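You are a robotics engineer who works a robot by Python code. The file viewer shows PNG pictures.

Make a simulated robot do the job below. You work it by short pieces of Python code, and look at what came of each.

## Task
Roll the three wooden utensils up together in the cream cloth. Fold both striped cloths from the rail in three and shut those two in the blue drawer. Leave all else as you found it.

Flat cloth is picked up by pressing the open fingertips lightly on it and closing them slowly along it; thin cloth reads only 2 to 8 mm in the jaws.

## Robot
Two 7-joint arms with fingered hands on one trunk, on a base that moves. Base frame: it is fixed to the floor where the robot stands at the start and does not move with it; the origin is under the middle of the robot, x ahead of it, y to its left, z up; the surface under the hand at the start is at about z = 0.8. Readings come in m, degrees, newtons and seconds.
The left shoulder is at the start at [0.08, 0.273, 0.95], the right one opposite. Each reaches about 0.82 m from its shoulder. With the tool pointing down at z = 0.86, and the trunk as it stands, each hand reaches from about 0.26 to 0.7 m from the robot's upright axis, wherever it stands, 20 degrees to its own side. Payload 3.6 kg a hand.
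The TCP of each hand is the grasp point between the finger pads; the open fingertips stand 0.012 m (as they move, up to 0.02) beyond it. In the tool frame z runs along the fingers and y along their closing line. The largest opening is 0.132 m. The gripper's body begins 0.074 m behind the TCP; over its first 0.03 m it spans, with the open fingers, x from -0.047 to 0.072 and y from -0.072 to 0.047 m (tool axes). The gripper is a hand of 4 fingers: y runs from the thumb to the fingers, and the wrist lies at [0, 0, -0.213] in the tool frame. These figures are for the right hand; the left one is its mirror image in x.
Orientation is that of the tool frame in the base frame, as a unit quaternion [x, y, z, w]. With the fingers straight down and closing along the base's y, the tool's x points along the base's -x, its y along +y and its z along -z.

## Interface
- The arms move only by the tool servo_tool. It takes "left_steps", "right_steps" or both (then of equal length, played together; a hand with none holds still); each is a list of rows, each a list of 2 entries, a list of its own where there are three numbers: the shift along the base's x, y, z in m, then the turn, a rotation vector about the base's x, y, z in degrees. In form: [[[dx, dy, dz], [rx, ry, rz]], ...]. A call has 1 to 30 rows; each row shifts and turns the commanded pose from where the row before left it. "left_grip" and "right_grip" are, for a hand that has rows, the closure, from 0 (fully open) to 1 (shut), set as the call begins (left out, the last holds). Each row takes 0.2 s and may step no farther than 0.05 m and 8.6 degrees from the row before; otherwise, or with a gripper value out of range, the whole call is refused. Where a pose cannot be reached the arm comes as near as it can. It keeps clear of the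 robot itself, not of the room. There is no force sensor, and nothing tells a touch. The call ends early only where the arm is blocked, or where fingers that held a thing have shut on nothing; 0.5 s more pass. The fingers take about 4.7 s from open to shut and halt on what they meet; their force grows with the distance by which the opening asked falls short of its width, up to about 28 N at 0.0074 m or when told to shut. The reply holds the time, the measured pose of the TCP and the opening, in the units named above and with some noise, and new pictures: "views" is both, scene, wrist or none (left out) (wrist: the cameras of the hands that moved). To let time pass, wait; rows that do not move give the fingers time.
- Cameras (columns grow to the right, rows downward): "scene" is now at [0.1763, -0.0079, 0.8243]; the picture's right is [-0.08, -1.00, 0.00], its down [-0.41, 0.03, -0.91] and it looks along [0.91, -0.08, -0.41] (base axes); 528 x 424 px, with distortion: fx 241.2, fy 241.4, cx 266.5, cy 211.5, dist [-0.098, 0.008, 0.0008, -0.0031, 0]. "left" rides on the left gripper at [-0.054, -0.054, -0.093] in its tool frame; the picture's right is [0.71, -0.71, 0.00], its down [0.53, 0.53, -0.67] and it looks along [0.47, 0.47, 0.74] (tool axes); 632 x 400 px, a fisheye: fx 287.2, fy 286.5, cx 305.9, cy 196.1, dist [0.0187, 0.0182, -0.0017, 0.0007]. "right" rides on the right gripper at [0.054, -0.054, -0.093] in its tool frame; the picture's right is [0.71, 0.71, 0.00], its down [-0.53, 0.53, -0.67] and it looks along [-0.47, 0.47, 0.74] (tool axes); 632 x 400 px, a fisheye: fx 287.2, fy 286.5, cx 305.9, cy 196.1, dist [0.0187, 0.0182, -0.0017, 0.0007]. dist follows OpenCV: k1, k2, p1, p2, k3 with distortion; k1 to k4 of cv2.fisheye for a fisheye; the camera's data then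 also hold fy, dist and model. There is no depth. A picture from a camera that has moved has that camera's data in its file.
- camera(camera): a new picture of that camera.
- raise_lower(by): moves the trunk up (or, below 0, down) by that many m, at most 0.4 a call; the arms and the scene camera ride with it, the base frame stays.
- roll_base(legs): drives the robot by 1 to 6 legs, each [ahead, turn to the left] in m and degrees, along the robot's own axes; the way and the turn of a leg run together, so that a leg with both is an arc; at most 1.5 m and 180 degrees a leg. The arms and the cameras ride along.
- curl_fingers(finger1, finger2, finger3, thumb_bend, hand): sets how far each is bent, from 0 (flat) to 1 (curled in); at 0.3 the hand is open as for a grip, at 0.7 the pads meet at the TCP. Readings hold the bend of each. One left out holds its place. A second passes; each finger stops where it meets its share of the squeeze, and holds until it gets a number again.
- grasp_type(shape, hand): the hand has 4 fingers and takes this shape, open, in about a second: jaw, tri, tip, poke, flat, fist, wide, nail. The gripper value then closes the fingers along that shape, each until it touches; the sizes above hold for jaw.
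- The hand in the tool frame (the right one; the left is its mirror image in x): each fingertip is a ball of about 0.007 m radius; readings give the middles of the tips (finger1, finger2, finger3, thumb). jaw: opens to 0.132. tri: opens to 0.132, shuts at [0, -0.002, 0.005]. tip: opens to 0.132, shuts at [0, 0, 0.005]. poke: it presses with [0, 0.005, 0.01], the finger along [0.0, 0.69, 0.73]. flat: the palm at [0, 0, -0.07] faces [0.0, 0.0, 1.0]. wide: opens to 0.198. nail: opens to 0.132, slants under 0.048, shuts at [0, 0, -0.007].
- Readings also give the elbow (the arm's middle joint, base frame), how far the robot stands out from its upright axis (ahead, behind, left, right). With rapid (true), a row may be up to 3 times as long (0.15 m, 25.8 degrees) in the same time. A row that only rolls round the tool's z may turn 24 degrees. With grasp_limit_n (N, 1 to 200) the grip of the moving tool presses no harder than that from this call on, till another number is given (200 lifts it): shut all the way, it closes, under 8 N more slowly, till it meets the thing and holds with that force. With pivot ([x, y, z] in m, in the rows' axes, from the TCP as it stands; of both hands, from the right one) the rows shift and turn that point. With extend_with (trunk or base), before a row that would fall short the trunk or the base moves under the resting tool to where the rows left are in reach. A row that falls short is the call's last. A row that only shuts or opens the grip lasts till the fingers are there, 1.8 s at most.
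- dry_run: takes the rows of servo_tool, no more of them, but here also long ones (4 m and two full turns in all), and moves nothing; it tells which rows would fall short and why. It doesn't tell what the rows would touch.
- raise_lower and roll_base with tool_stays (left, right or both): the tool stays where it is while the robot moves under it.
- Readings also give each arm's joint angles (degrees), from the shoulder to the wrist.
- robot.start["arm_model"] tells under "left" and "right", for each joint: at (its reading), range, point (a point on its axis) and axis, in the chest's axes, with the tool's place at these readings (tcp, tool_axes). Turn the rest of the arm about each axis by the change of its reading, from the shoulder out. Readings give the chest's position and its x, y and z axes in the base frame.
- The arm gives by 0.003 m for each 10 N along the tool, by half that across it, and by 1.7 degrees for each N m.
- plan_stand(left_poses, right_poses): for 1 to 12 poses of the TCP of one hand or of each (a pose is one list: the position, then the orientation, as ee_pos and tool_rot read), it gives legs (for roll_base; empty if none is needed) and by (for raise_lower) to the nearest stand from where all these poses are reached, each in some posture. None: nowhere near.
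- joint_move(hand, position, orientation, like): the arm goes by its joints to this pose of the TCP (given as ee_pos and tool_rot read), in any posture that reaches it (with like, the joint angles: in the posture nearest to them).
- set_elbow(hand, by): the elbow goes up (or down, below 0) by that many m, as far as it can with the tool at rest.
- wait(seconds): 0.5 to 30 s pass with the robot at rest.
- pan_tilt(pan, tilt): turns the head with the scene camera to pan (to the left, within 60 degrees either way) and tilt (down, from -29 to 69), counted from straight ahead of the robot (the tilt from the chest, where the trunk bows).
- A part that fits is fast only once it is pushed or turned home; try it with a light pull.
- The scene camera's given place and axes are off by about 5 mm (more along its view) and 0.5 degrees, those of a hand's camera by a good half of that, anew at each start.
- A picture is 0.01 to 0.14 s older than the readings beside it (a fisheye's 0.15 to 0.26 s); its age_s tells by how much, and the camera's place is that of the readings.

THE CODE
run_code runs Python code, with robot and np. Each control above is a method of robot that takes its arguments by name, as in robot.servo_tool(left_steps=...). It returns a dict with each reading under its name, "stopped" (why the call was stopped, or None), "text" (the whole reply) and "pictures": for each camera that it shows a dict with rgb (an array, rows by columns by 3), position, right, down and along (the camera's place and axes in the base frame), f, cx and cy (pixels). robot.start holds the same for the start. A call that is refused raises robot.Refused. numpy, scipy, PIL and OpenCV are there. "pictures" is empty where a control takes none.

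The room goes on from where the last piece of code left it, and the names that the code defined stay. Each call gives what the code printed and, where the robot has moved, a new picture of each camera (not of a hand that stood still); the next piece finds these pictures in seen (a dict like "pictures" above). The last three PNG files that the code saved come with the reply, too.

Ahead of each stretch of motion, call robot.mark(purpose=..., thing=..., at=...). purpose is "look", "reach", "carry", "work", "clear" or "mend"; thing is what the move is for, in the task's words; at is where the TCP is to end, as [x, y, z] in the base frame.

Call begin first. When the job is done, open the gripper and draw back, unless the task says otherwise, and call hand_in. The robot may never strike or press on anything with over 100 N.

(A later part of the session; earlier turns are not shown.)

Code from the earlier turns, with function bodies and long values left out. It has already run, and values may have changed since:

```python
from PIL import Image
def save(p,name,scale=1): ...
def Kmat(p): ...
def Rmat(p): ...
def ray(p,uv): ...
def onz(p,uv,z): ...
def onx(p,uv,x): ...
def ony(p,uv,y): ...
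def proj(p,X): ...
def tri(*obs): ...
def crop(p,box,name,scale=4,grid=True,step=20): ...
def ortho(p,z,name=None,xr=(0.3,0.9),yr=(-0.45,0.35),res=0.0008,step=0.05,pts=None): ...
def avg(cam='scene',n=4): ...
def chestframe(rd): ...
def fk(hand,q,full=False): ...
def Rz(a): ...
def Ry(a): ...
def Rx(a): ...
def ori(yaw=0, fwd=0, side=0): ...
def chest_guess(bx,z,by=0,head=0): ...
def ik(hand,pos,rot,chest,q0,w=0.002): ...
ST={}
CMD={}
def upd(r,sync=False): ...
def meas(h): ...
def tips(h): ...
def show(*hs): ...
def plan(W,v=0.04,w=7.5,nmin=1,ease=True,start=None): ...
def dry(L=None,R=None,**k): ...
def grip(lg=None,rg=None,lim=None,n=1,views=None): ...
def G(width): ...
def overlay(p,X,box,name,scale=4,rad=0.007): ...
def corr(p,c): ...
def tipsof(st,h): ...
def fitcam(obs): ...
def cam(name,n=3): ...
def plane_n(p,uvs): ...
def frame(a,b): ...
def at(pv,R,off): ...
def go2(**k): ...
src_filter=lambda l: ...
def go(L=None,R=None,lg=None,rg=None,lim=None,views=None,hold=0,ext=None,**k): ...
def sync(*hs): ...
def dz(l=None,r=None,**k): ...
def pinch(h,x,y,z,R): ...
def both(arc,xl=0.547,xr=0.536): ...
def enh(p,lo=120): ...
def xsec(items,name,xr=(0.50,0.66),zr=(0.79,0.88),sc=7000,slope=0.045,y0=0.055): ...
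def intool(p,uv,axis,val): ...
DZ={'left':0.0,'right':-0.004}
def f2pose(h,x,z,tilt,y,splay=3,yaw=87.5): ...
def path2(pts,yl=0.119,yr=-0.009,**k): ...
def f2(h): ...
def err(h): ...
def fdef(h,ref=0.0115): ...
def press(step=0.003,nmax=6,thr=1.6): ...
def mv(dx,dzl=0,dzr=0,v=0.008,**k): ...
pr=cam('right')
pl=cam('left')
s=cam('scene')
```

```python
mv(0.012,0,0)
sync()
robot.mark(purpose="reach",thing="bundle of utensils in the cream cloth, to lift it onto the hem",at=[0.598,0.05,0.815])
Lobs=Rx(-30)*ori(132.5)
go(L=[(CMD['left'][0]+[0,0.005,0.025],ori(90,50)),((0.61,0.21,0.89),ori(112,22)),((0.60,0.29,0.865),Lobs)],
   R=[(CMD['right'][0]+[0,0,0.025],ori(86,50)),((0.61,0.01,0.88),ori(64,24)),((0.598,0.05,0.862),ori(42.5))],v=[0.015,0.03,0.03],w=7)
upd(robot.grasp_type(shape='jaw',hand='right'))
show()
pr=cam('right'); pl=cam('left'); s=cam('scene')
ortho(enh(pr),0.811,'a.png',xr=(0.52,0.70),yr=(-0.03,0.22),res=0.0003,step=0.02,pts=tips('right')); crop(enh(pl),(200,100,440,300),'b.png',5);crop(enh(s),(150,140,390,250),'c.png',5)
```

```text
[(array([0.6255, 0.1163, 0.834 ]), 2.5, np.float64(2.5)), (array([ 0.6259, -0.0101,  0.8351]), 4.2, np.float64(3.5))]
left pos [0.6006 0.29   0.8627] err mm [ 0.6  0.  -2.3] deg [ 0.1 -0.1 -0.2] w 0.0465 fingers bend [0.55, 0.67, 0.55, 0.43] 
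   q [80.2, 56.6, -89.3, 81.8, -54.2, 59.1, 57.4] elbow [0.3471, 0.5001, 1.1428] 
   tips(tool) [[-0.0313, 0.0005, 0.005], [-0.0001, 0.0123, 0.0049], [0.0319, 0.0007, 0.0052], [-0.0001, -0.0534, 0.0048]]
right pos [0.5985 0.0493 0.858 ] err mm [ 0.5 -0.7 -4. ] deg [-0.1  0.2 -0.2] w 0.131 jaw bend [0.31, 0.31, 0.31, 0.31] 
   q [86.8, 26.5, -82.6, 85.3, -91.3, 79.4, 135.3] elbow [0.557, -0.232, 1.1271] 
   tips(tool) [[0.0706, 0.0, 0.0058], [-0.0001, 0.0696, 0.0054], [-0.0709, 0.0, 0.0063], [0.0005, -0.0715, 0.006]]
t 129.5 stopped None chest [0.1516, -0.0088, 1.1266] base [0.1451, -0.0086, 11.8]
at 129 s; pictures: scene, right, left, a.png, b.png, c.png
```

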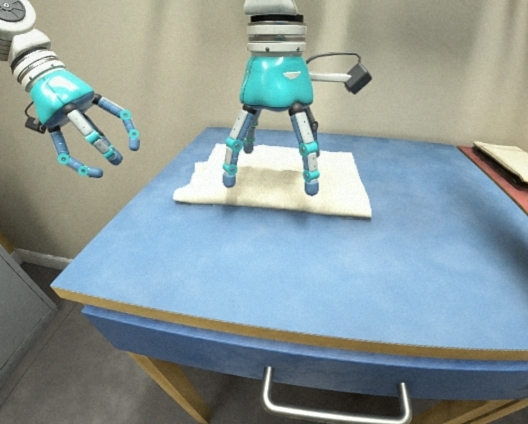

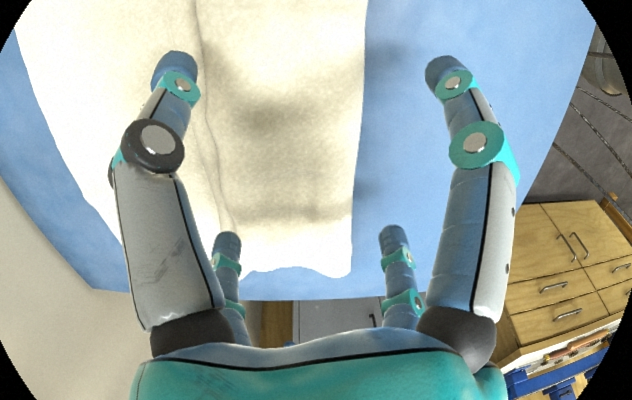

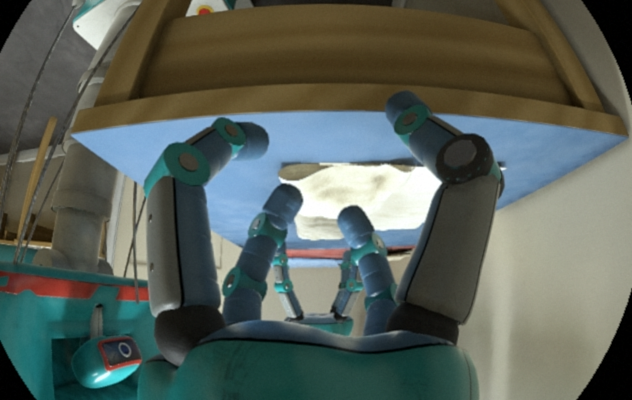

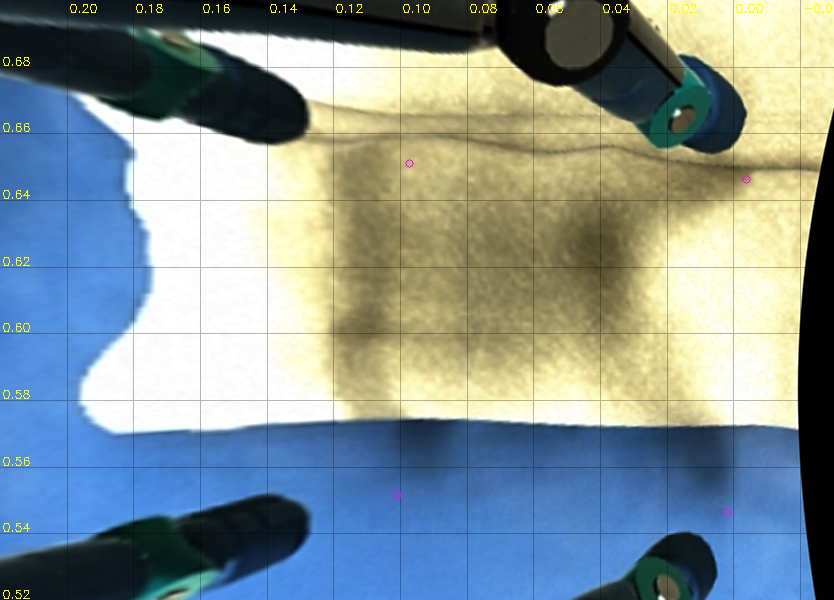

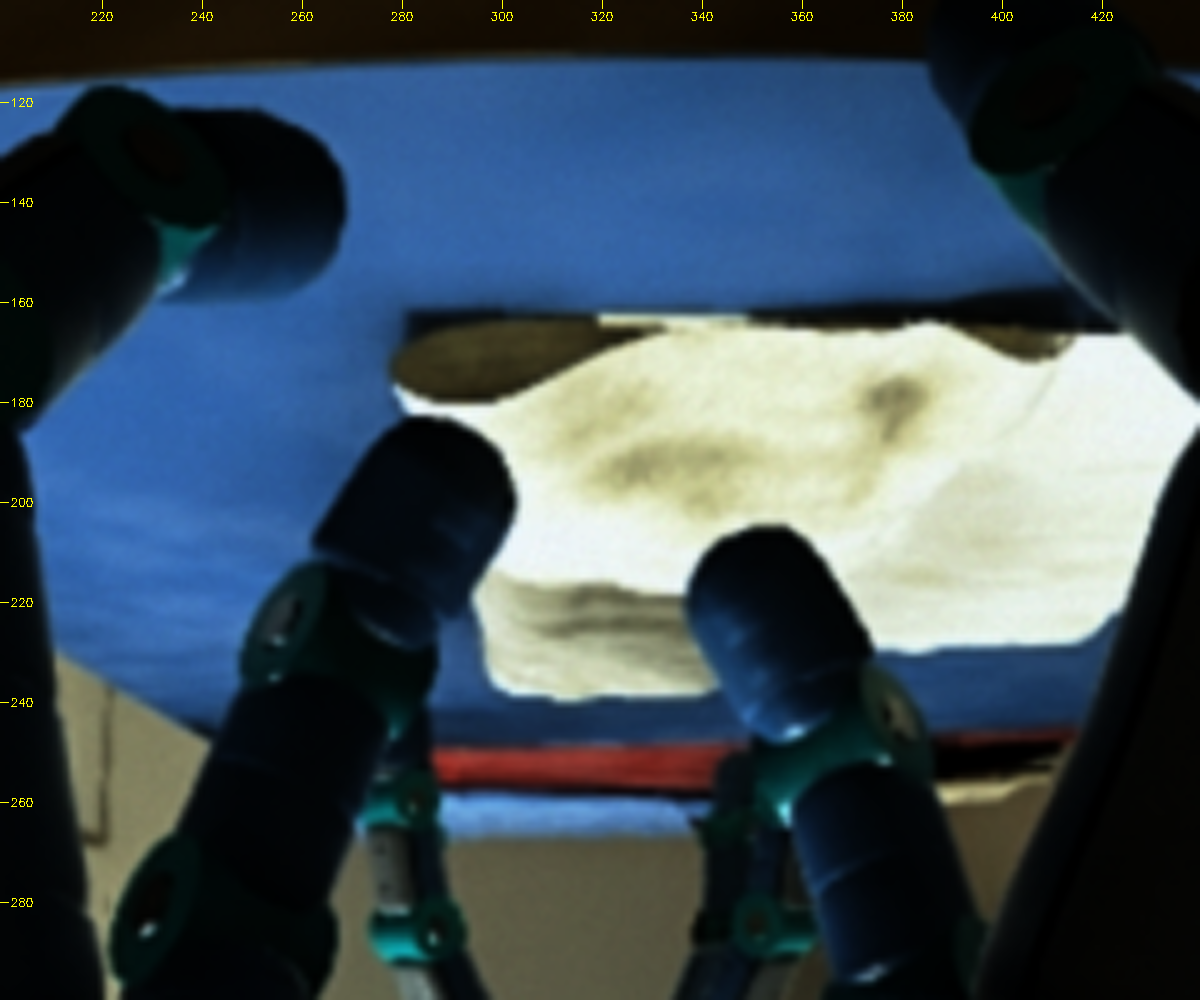

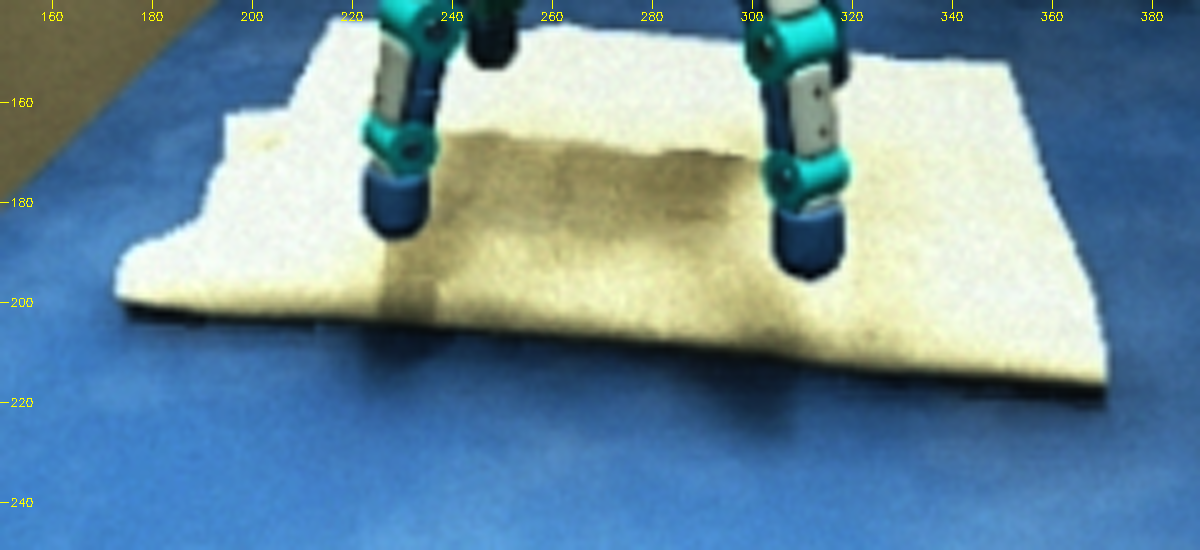

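```python
sync()
go(R=[((0.6145,0.052,0.84),None),((0.6155,0.052,0.815),None)],v=[0.012,0.008])
robot.mark(purpose="work",thing="cream cloth with the utensils: tuck the hem under and roll",at=[0.626,0.052,0.814])
go(R=[((0.6265,0.0515,0.814),None)],rg=1,lim=8,nmin=6,ease=False,hold=5)
show('right'); print(tips('right'))
pr=cam('right'); pl=cam('left'); s=cam('scene')
ortho(enh(pr),0.811,'a.png',xr=(0.54,0.72),yr=(-0.03,0.22),res=0.0003,step=0.02,pts=tips('right')); crop(enh(pl)['rgb'][::-1,::-1],(632-440,400-300,632-240,400-130),'b.png',5,grid=False);crop(enh(s),(150,130,390,240),'c.png',5)
```

```text
right pos [0.6272 0.0516 0.8142] err mm [0.7 0.1 0.2] deg [-0.1  0.2 -0. ] w 0.0907 jaw bend [0.42, 0.42, 0.42, 0.42] 
   q [83.3, 22.7, -84.5, 74.9, -93.3, 76.2, 128.2] elbow [0.5531, -0.219, 1.1001] 
   tips(tool) [[0.0518, -0.0004, 0.0046], [0.0, 0.0534, 0.0051], [-0.0522, -0.0003, 0.0056], [0.0006, -0.0523, 0.0047]]
t 133.9 stopped None chest [0.1516, -0.0088, 1.1266] base [0.1451, -0.0086, 11.8]
[[0.5892 0.0163 0.8098]
 [0.5911 0.091  0.8092]
 [0.6659 0.0866 0.8084]
 [0.662  0.0126 0.8094]]
at 135 s; pictures: scene, right, a.png, b.png, c.png
```

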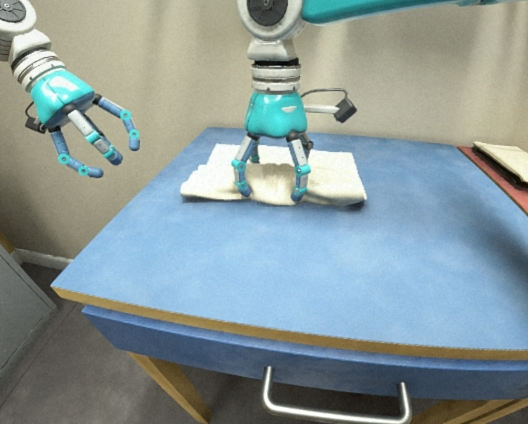

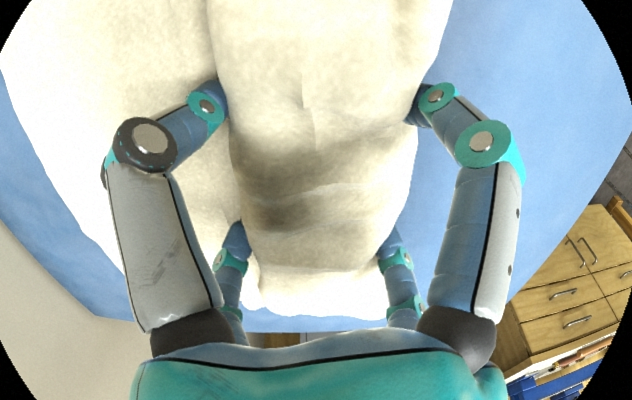

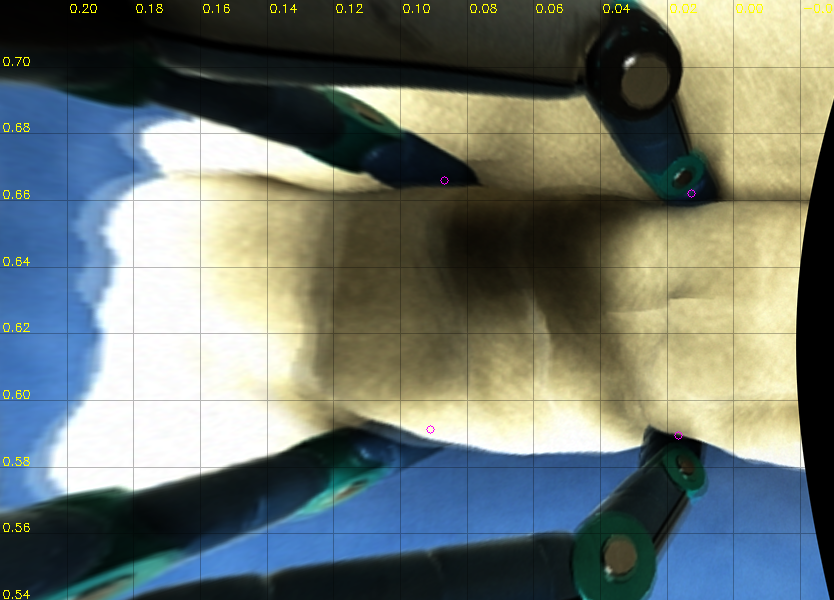

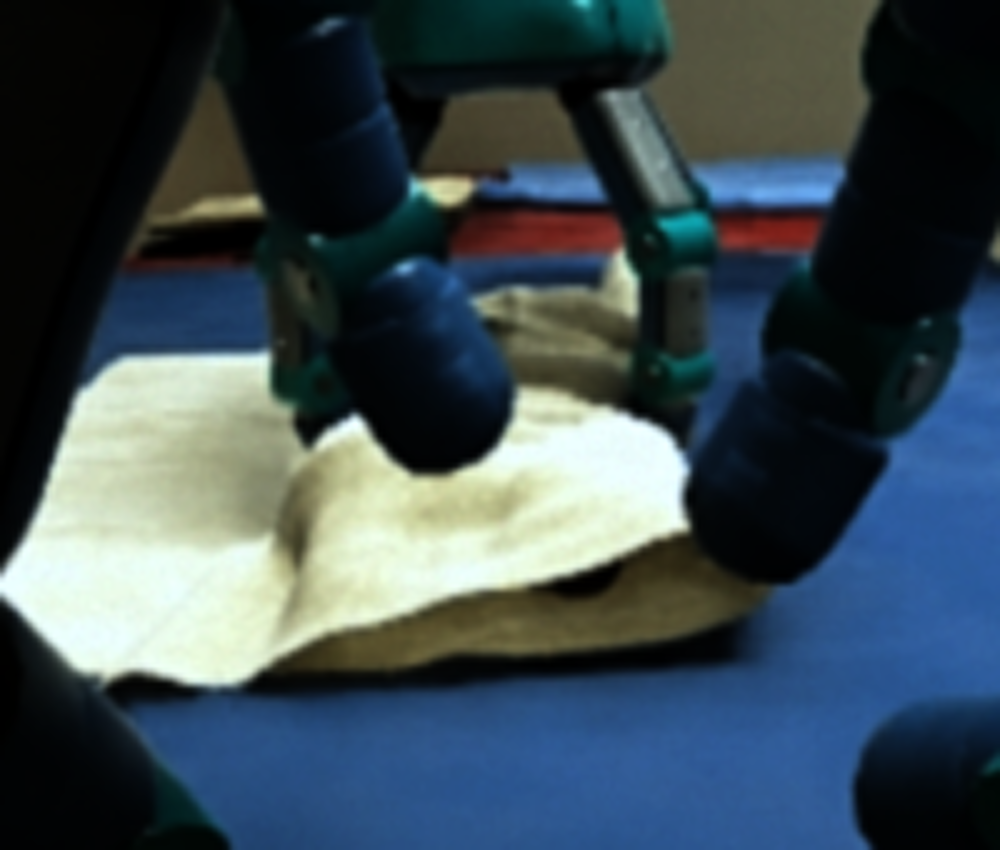

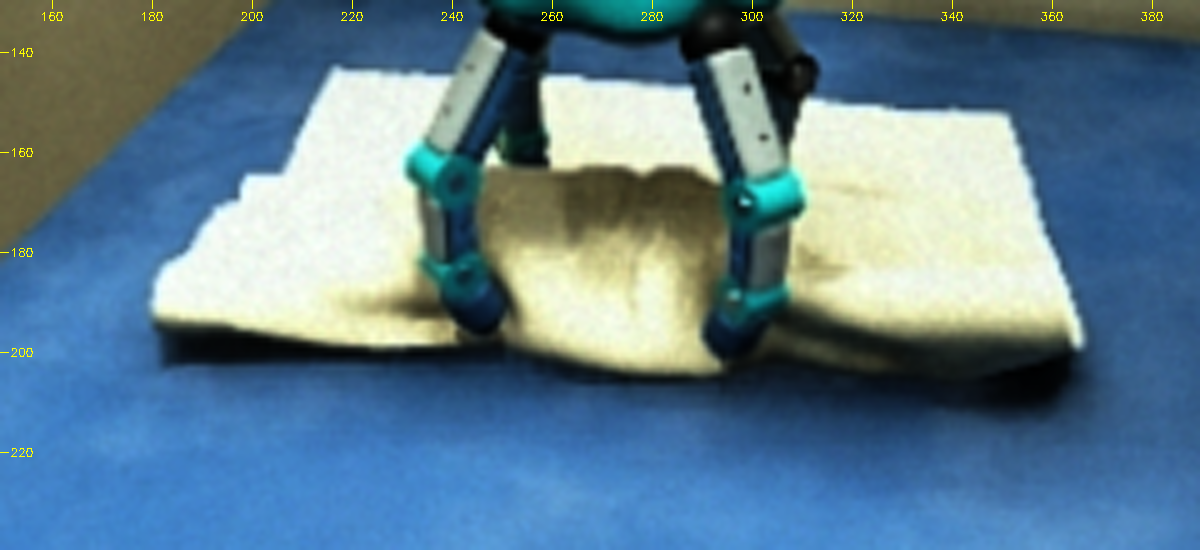

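```python
def xpose(cx,cz,tilt,y=0.0515):
    R=Rz(-2.5)*ori(45,tilt); return (np.array([cx,y,cz])-R.apply([0,0,0.005]),R)
W=[xpose(0.622,0.824,-8),xpose(0.60,0.842,-24)]
dry(R=W,v=0.008,w=4)
go(R=W,v=0.008,w=4)
show('right'); print(tips('right'))
def look(tag=''):
    global pr,pl,s
    pr=cam('right'); pl=cam('left'); s=cam('scene')
    crop(enh(pl)['rgb'][::-1,::-1],(632-440,400-300,632-220,400-130),'b.png',4.5,grid=False);crop(enh(s),(150,120,390,240),'c.png',4.5)
look()
```

```text
rows 8 every row is in reach
right fingertips at the last pose, as now bent (base frame): [[0.566, 0.018, 0.856], [0.569, 0.088, 0.856], [0.634, 0.086, 0.827], [0.631, 0.014, 0.827]]
right pos [0.6017 0.0515 0.8465] err mm [-0.3  0.1 -0.1] deg [0.3 0.1 0.1] w 0.0311 jaw bend [0.69, 0.69, 0.69, 0.61] 
   q [81.6, 18.9, -76.4, 58.1, -73.6, 90.3, 112.3] elbow [0.5481, -0.2029, 1.089] 
   tips(tool) [[0.012, -0.0002, 0.001], [0.0, 0.0119, 0.001], [-0.0126, 0.0001, 0.0011], [0.0001, -0.0174, 0.0014]]
t 136.7 stopped None chest [0.1517, -0.0088, 1.1265] base [0.1451, -0.0086, 11.8]
[[0.5933 0.0432 0.8489]
 [0.594  0.0602 0.8491]
 [0.6097 0.0602 0.8419]
 [0.6118 0.0387 0.8402]]
at 137 s; pictures: scene, right, b.png, c.png
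```

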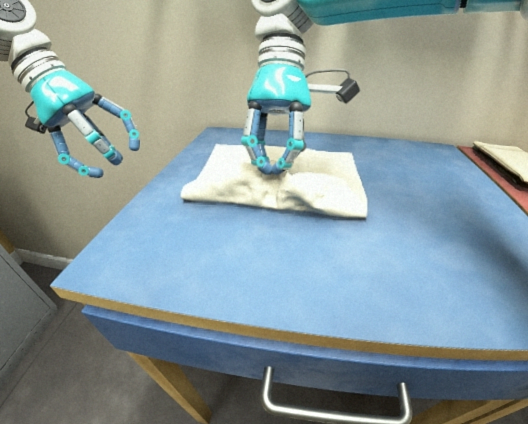

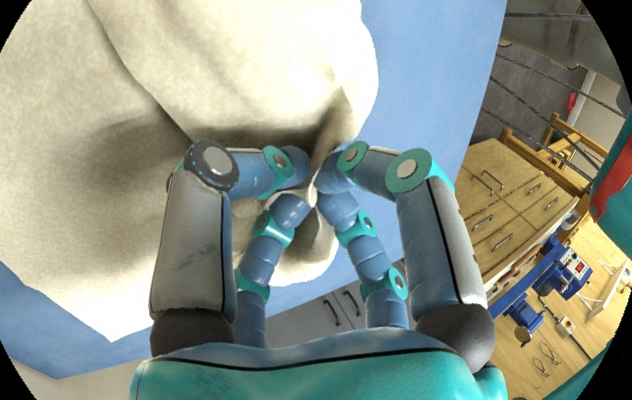

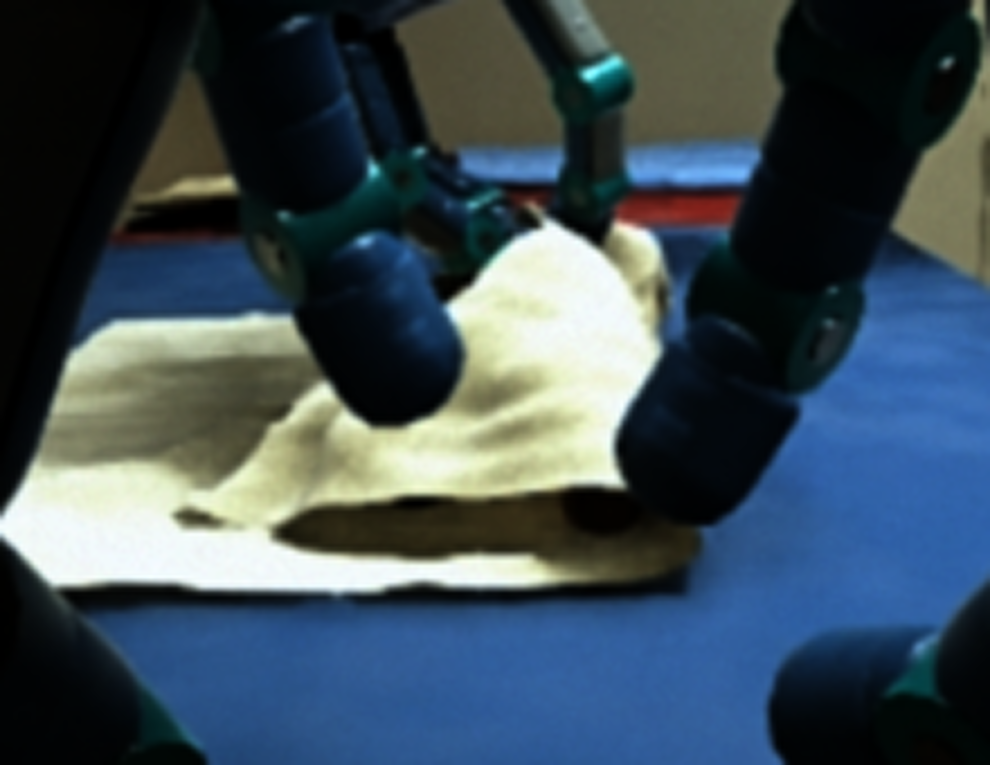

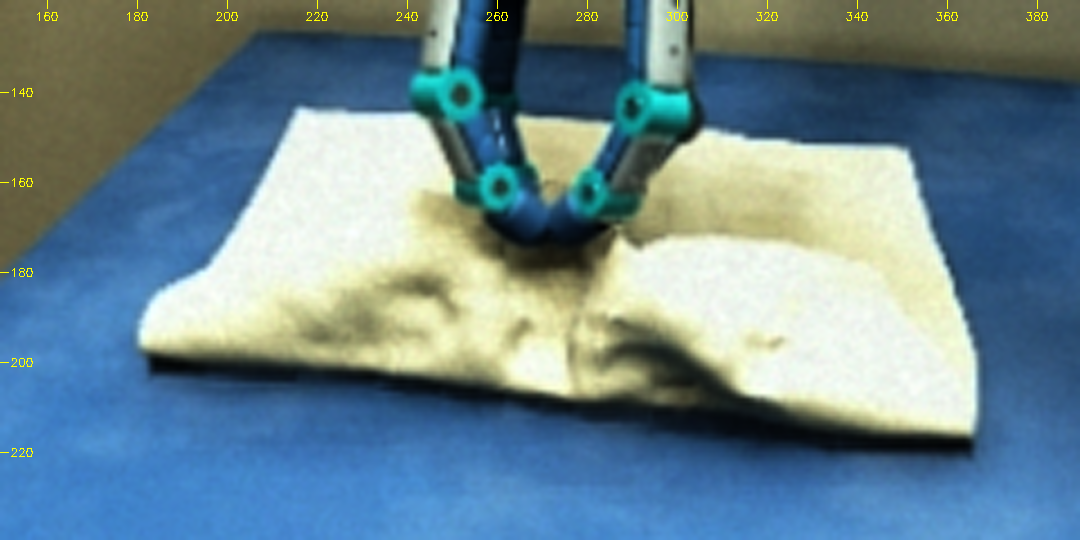

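```python
def bright(p,g=0.55):
    q=dict(p); q['rgb']=np.clip((p['rgb']/255.)**g*255,0,255).astype(np.uint8); return q
pl=cam('left',8); pr=cam('right',6); s=cam('scene',6)
c=crop(bright(pl),(260,150,440,260),None,7,step=10); Image.fromarray(c).save('a.png')
crop(pr,(60,0,420,340),'b.png',3)
print(onz(pl,[(305.7,185.7)],0.812))
```

```text
[0.5968 0.1634 0.812 ]
at 137 s; pictures: a.png, b.png
```

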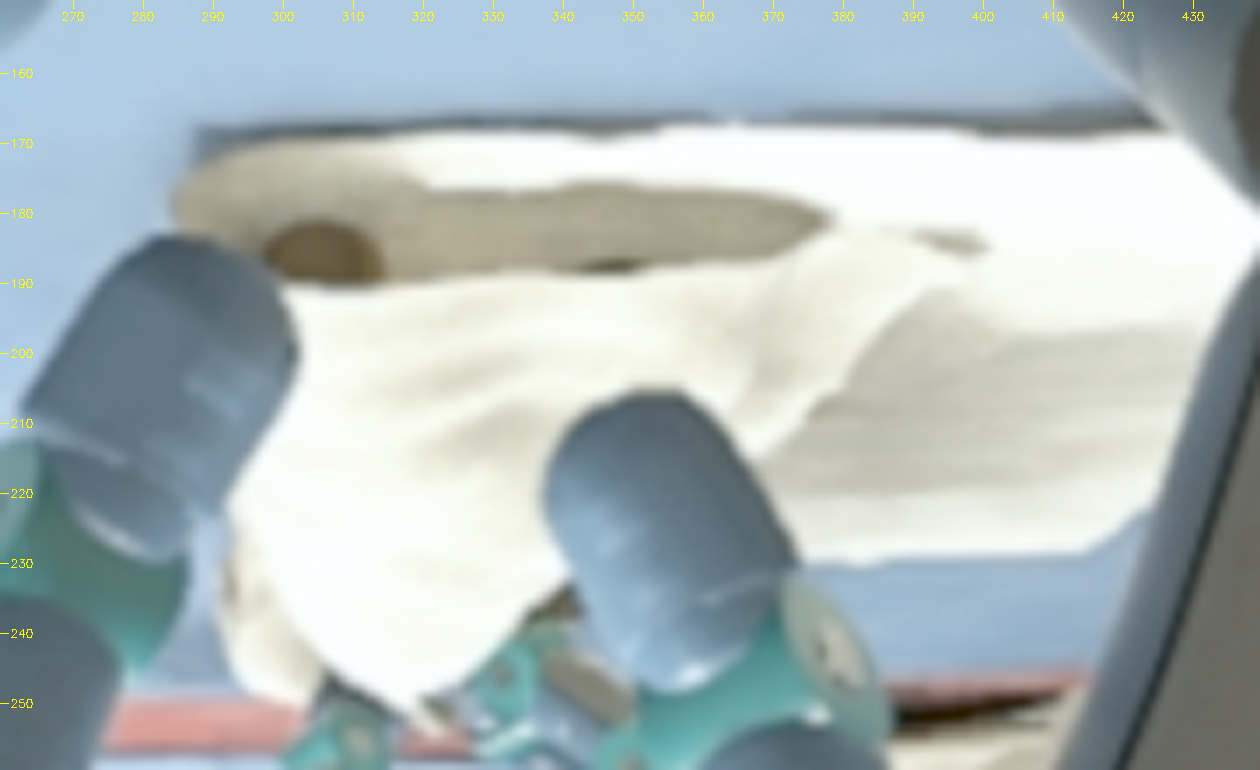

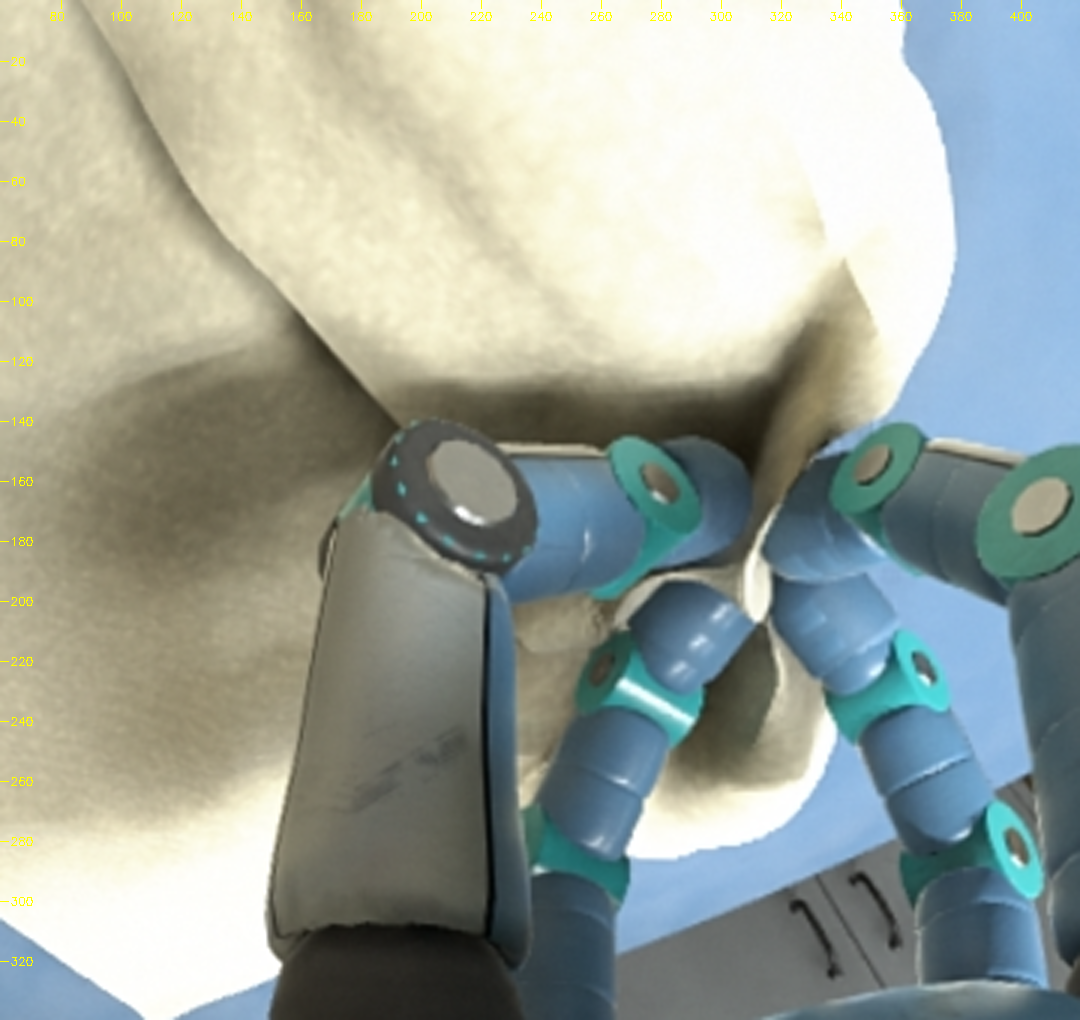

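```python
robot.mark(purpose="mend",thing="cream cloth: let go of the bunched flap and spread it again",at=[0.58,0.05,0.84])
go(R=[xpose(0.585,0.842,-10),xpose(0.575,0.832,0)],v=0.008,w=5)
go(R=[xpose(0.572,0.834,0)],rg=G(0.085),nmin=10,ease=False)
go(R=[xpose(0.572,0.875,0)],v=0.015)
show('right')
look(); ortho(enh(pr),0.815,'a.png',xr=(0.48,0.72),yr=(-0.03,0.22),res=0.0003,step=0.02)
```

```text
right pos [0.5717 0.0514 0.8799] err mm [-0.3 -0.1 -0.1] deg [0.1 0.3 0.1] w 0.0851 jaw bend [0.44, 0.44, 0.44, 0.45] 
   q [88.8, 27.7, -81.5, 91.7, -90.2, 80.8, 140.7] elbow [0.558, -0.235, 1.1401] 
   tips(tool) [[0.0487, 0.0003, 0.0049], [-0.0002, 0.0489, 0.0045], [-0.0492, -0.0006, 0.0045], [0.0002, -0.0484, 0.0056]]
t 143.5 stopped None chest [0.1516, -0.0088, 1.1266] base [0.1451, -0.0086, 11.8]
at 144 s; pictures: scene, right, b.png, c.png, a.png
```

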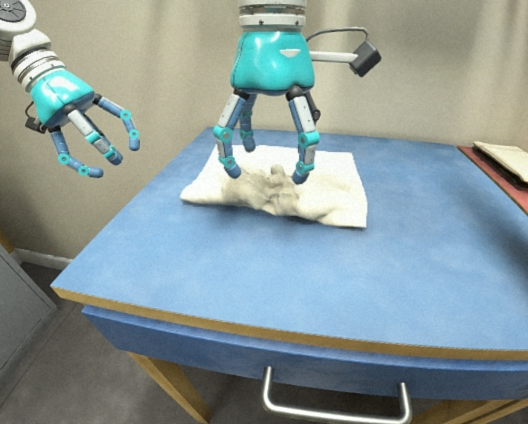

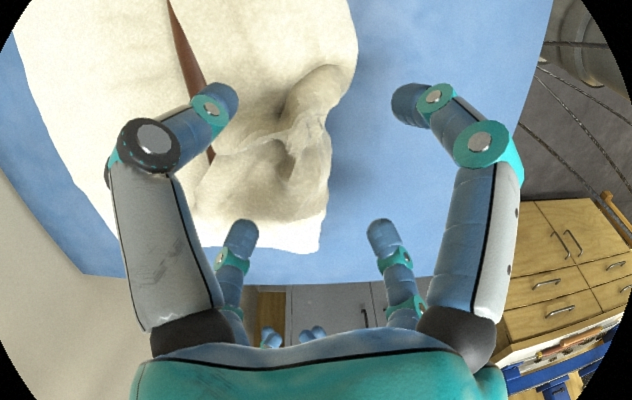

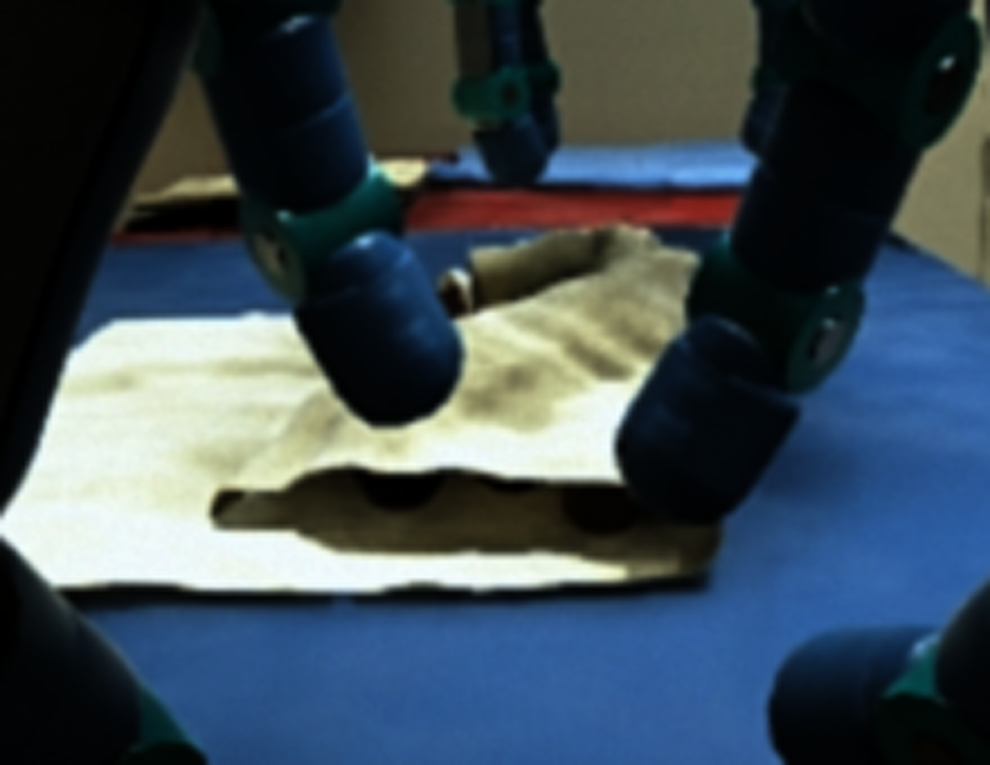

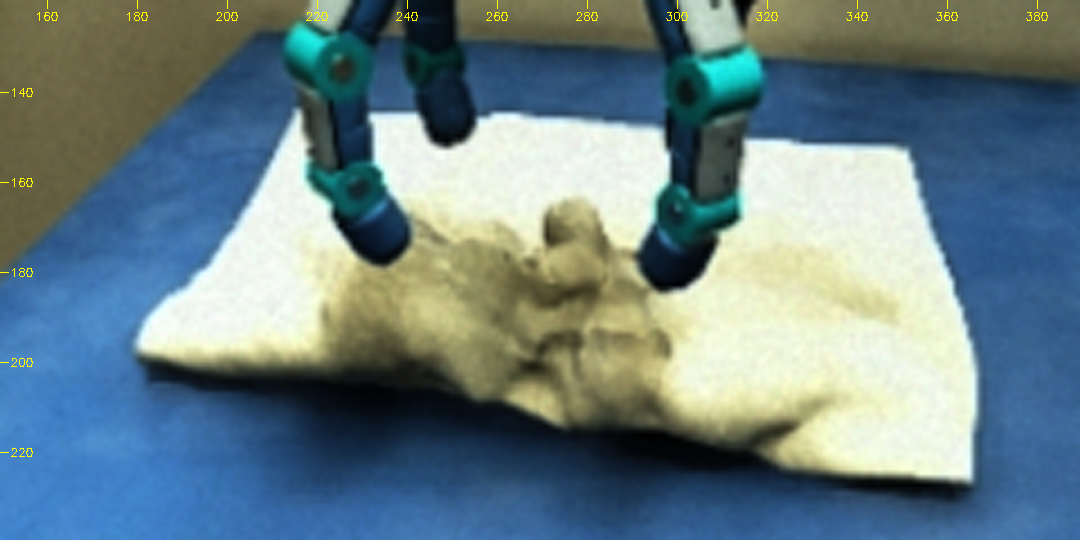

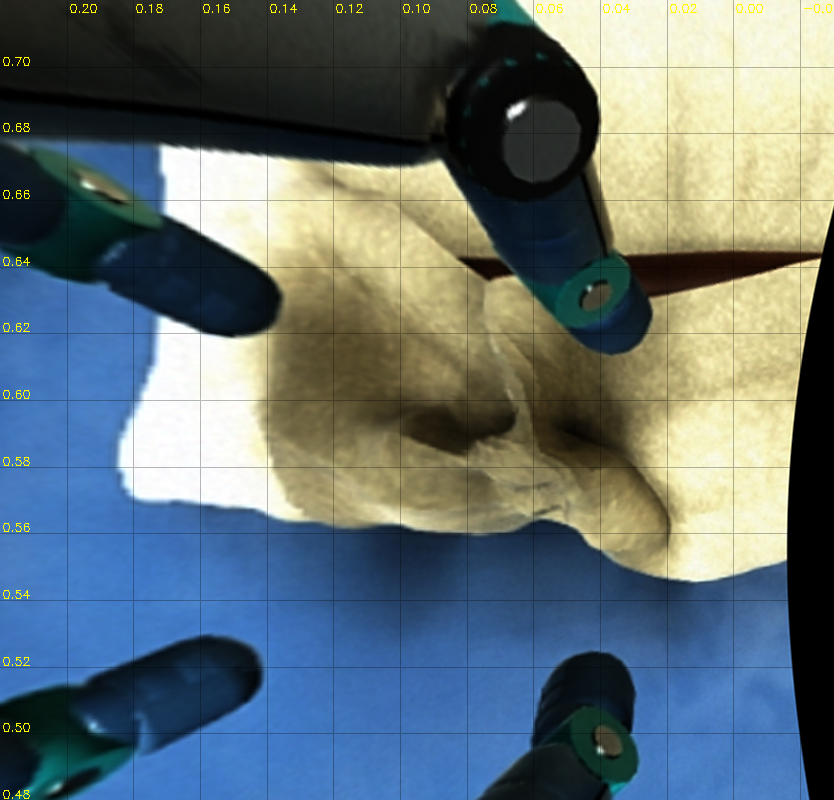

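```python
print('left corner',onz(pl,[(391,188)],0.808),onz(pr,[(197,240)],0.805))
robot.mark(purpose="mend",thing="cream cloth: take the flap by its corners to spread it",at=[0.64,-0.045,0.815])
sync()
go(L=[((0.62,0.25,0.885),ori(112)),((0.645,0.185,0.875),ori(88))],R=[((0.60,0.0,0.885),ori(65)),((0.635,-0.055,0.872),ori(88))],v=0.03)
upd(robot.grasp_type(shape='tip',hand='right')); upd(robot.grasp_type(shape='tip',hand='left'))
show()
pr=cam('right',5); pl=cam('left',5); s=cam('scene',4)
ortho(enh(pr),0.808,'a.png',xr=(0.52,0.74),yr=(-0.12,0.1),res=0.0003,step=0.02)
ortho(enh(pl),0.81,'b.png',xr=(0.52,0.74),yr=(0.0,0.24),res=0.0003,step=0.02)
crop(enh(s),(150,120,390,240),'c.png',4.5)
```

```text
left corner [0.6824 0.1384 0.808 ] [0.6844 0.1745 0.805 ]
left pos [0.6449 0.1852 0.8751] err mm [-0.1  0.2  0.1] deg [-0.1  0.2  0.1] w 0.1221 tip bend [0.05, 0.32, 0.07, 0.33] 
   q [96.7, 29.8, -97.6, 71.7, -74.2, 70.6, 43.5] elbow [0.432, 0.3611, 1.179] 
   tips(tool) [[-0.0963, -0.0003, -0.009], [-0.0007, 0.0693, 0.006], [0.0938, -0.0003, -0.0078], [-0.0004, -0.0714, 0.0051]]
right pos [ 0.6355 -0.0547  0.8724] err mm [0.5 0.3 0.4] deg [ 0.2 -0.1 -0.1] w 0.1319 tip bend [0.06, 0.3, 0.06, 0.3] 
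   q [83.6, 44.2, -81.3, 95.6, -90.7, 79.4, 81.9] elbow [0.5549, -0.3289, 1.1401] 
   tips(tool) [[0.0958, 0.0001, -0.0093], [-0.0003, 0.0733, 0.0054], [-0.096, 0.0, -0.009], [0.0005, -0.0731, 0.0053]]
t 147.9 stopped None chest [0.1519, -0.0085, 1.1257] base [0.1451, -0.0086, 11.8]
at 148 s; pictures: scene, right, left, a.png, b.png, c.png
```

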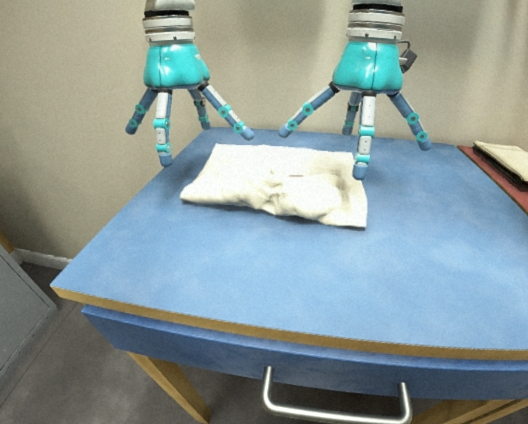

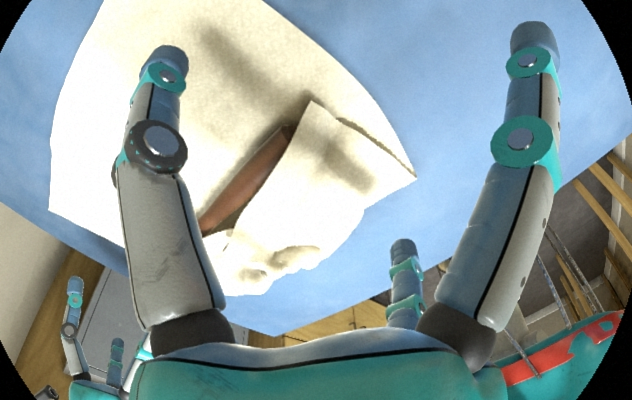

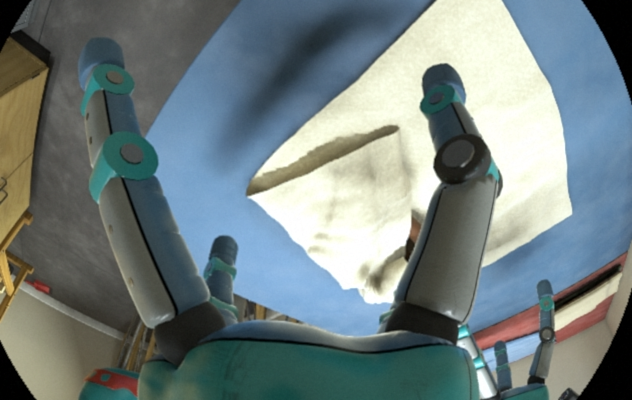

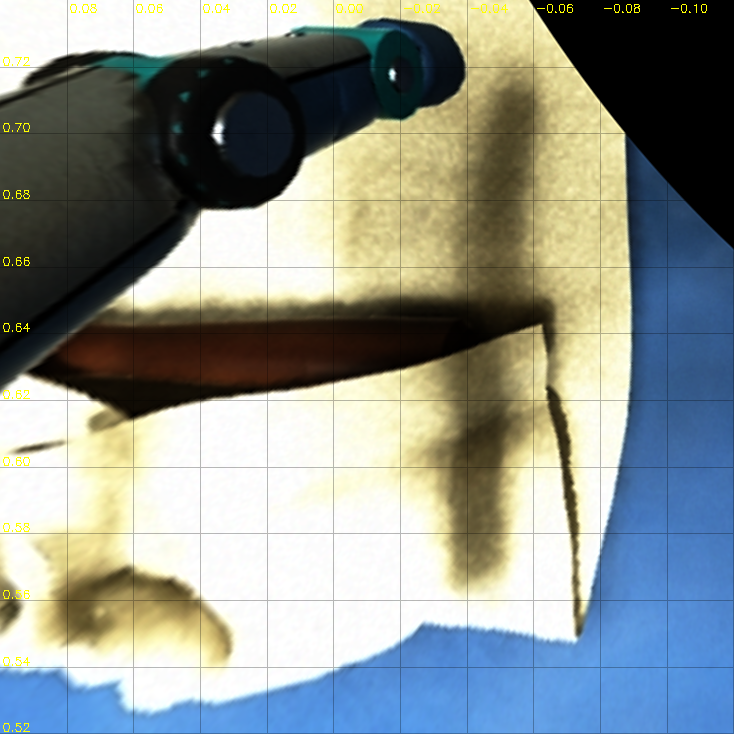

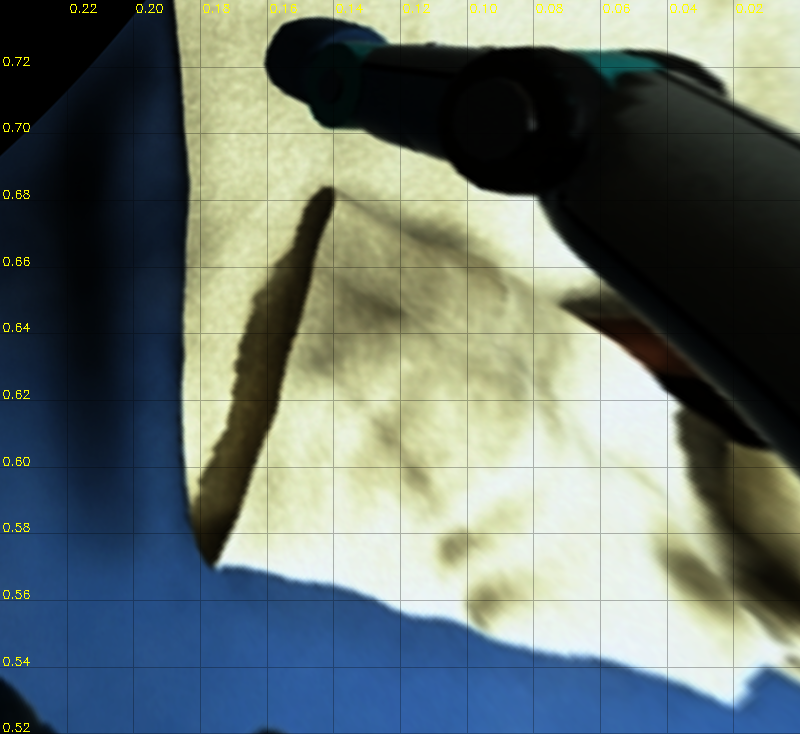

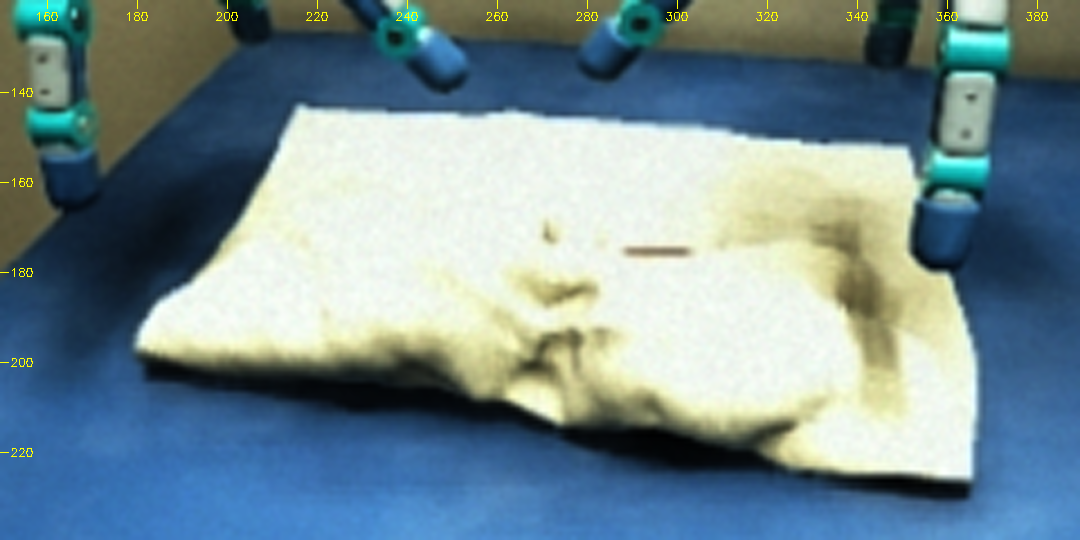

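```python
robot.mark(purpose="mend",thing="cream cloth: draw the flap back flat",at=[0.51,-0.018,0.82])
for h in('right','left'): upd(robot.curl_fingers(hand=h,finger1=0.55,finger2=0.67,finger3=0.55,thumb_bend=0.42))
sync()
F2={h:[0,0.0115,0.0047] for h in('left','right')}
def f2pose(h,x,z,tilt,y,splay=1,yaw=89):
    R=Rx(-splay if h=='left' else splay)*ori(yaw,tilt); off=np.array(F2[h])
    return (np.array([x,y,z+DZ[h]])-R.apply(off),R)
def f2(h): 
    t=tips(h)[1]; return np.array([t[0],t[1],t[2]-DZ[h]]).round(4)
go(L=[f2pose('left',0.642,0.862,28,0.15),f2pose('left',0.639,0.842,46,0.12),f2pose('left',0.638,0.8295,46,0.12)],
   R=[f2pose('right',0.636,0.862,28,-0.04),f2pose('right',0.633,0.842,46,-0.022),f2pose('right',0.632,0.829,46,-0.022)],v=[0.02,0.015,0.005],w=5)
print([(f2(h),round(fdef(h),1),round(err(h),1),ST[h+'_bend']) for h in('left','right')])
pr=cam('right'); pl=cam('left'); crop(enh(pr),(200,30,540,330),'a.png',2.5); crop(enh(pl),(90,20,430,330),'b.png',2.5)
```

```text
[(array([0.64  , 0.119 , 0.8336]), 2.7, np.float64(2.6), [0.55, 0.69, 0.51, 0.43]), (array([ 0.6333, -0.0209,  0.8326]), 2.5, np.float64(1.4), [0.46, 0.69, 0.46, 0.43])]
at 154 s; pictures: scene, right, left, a.png, b.png
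```

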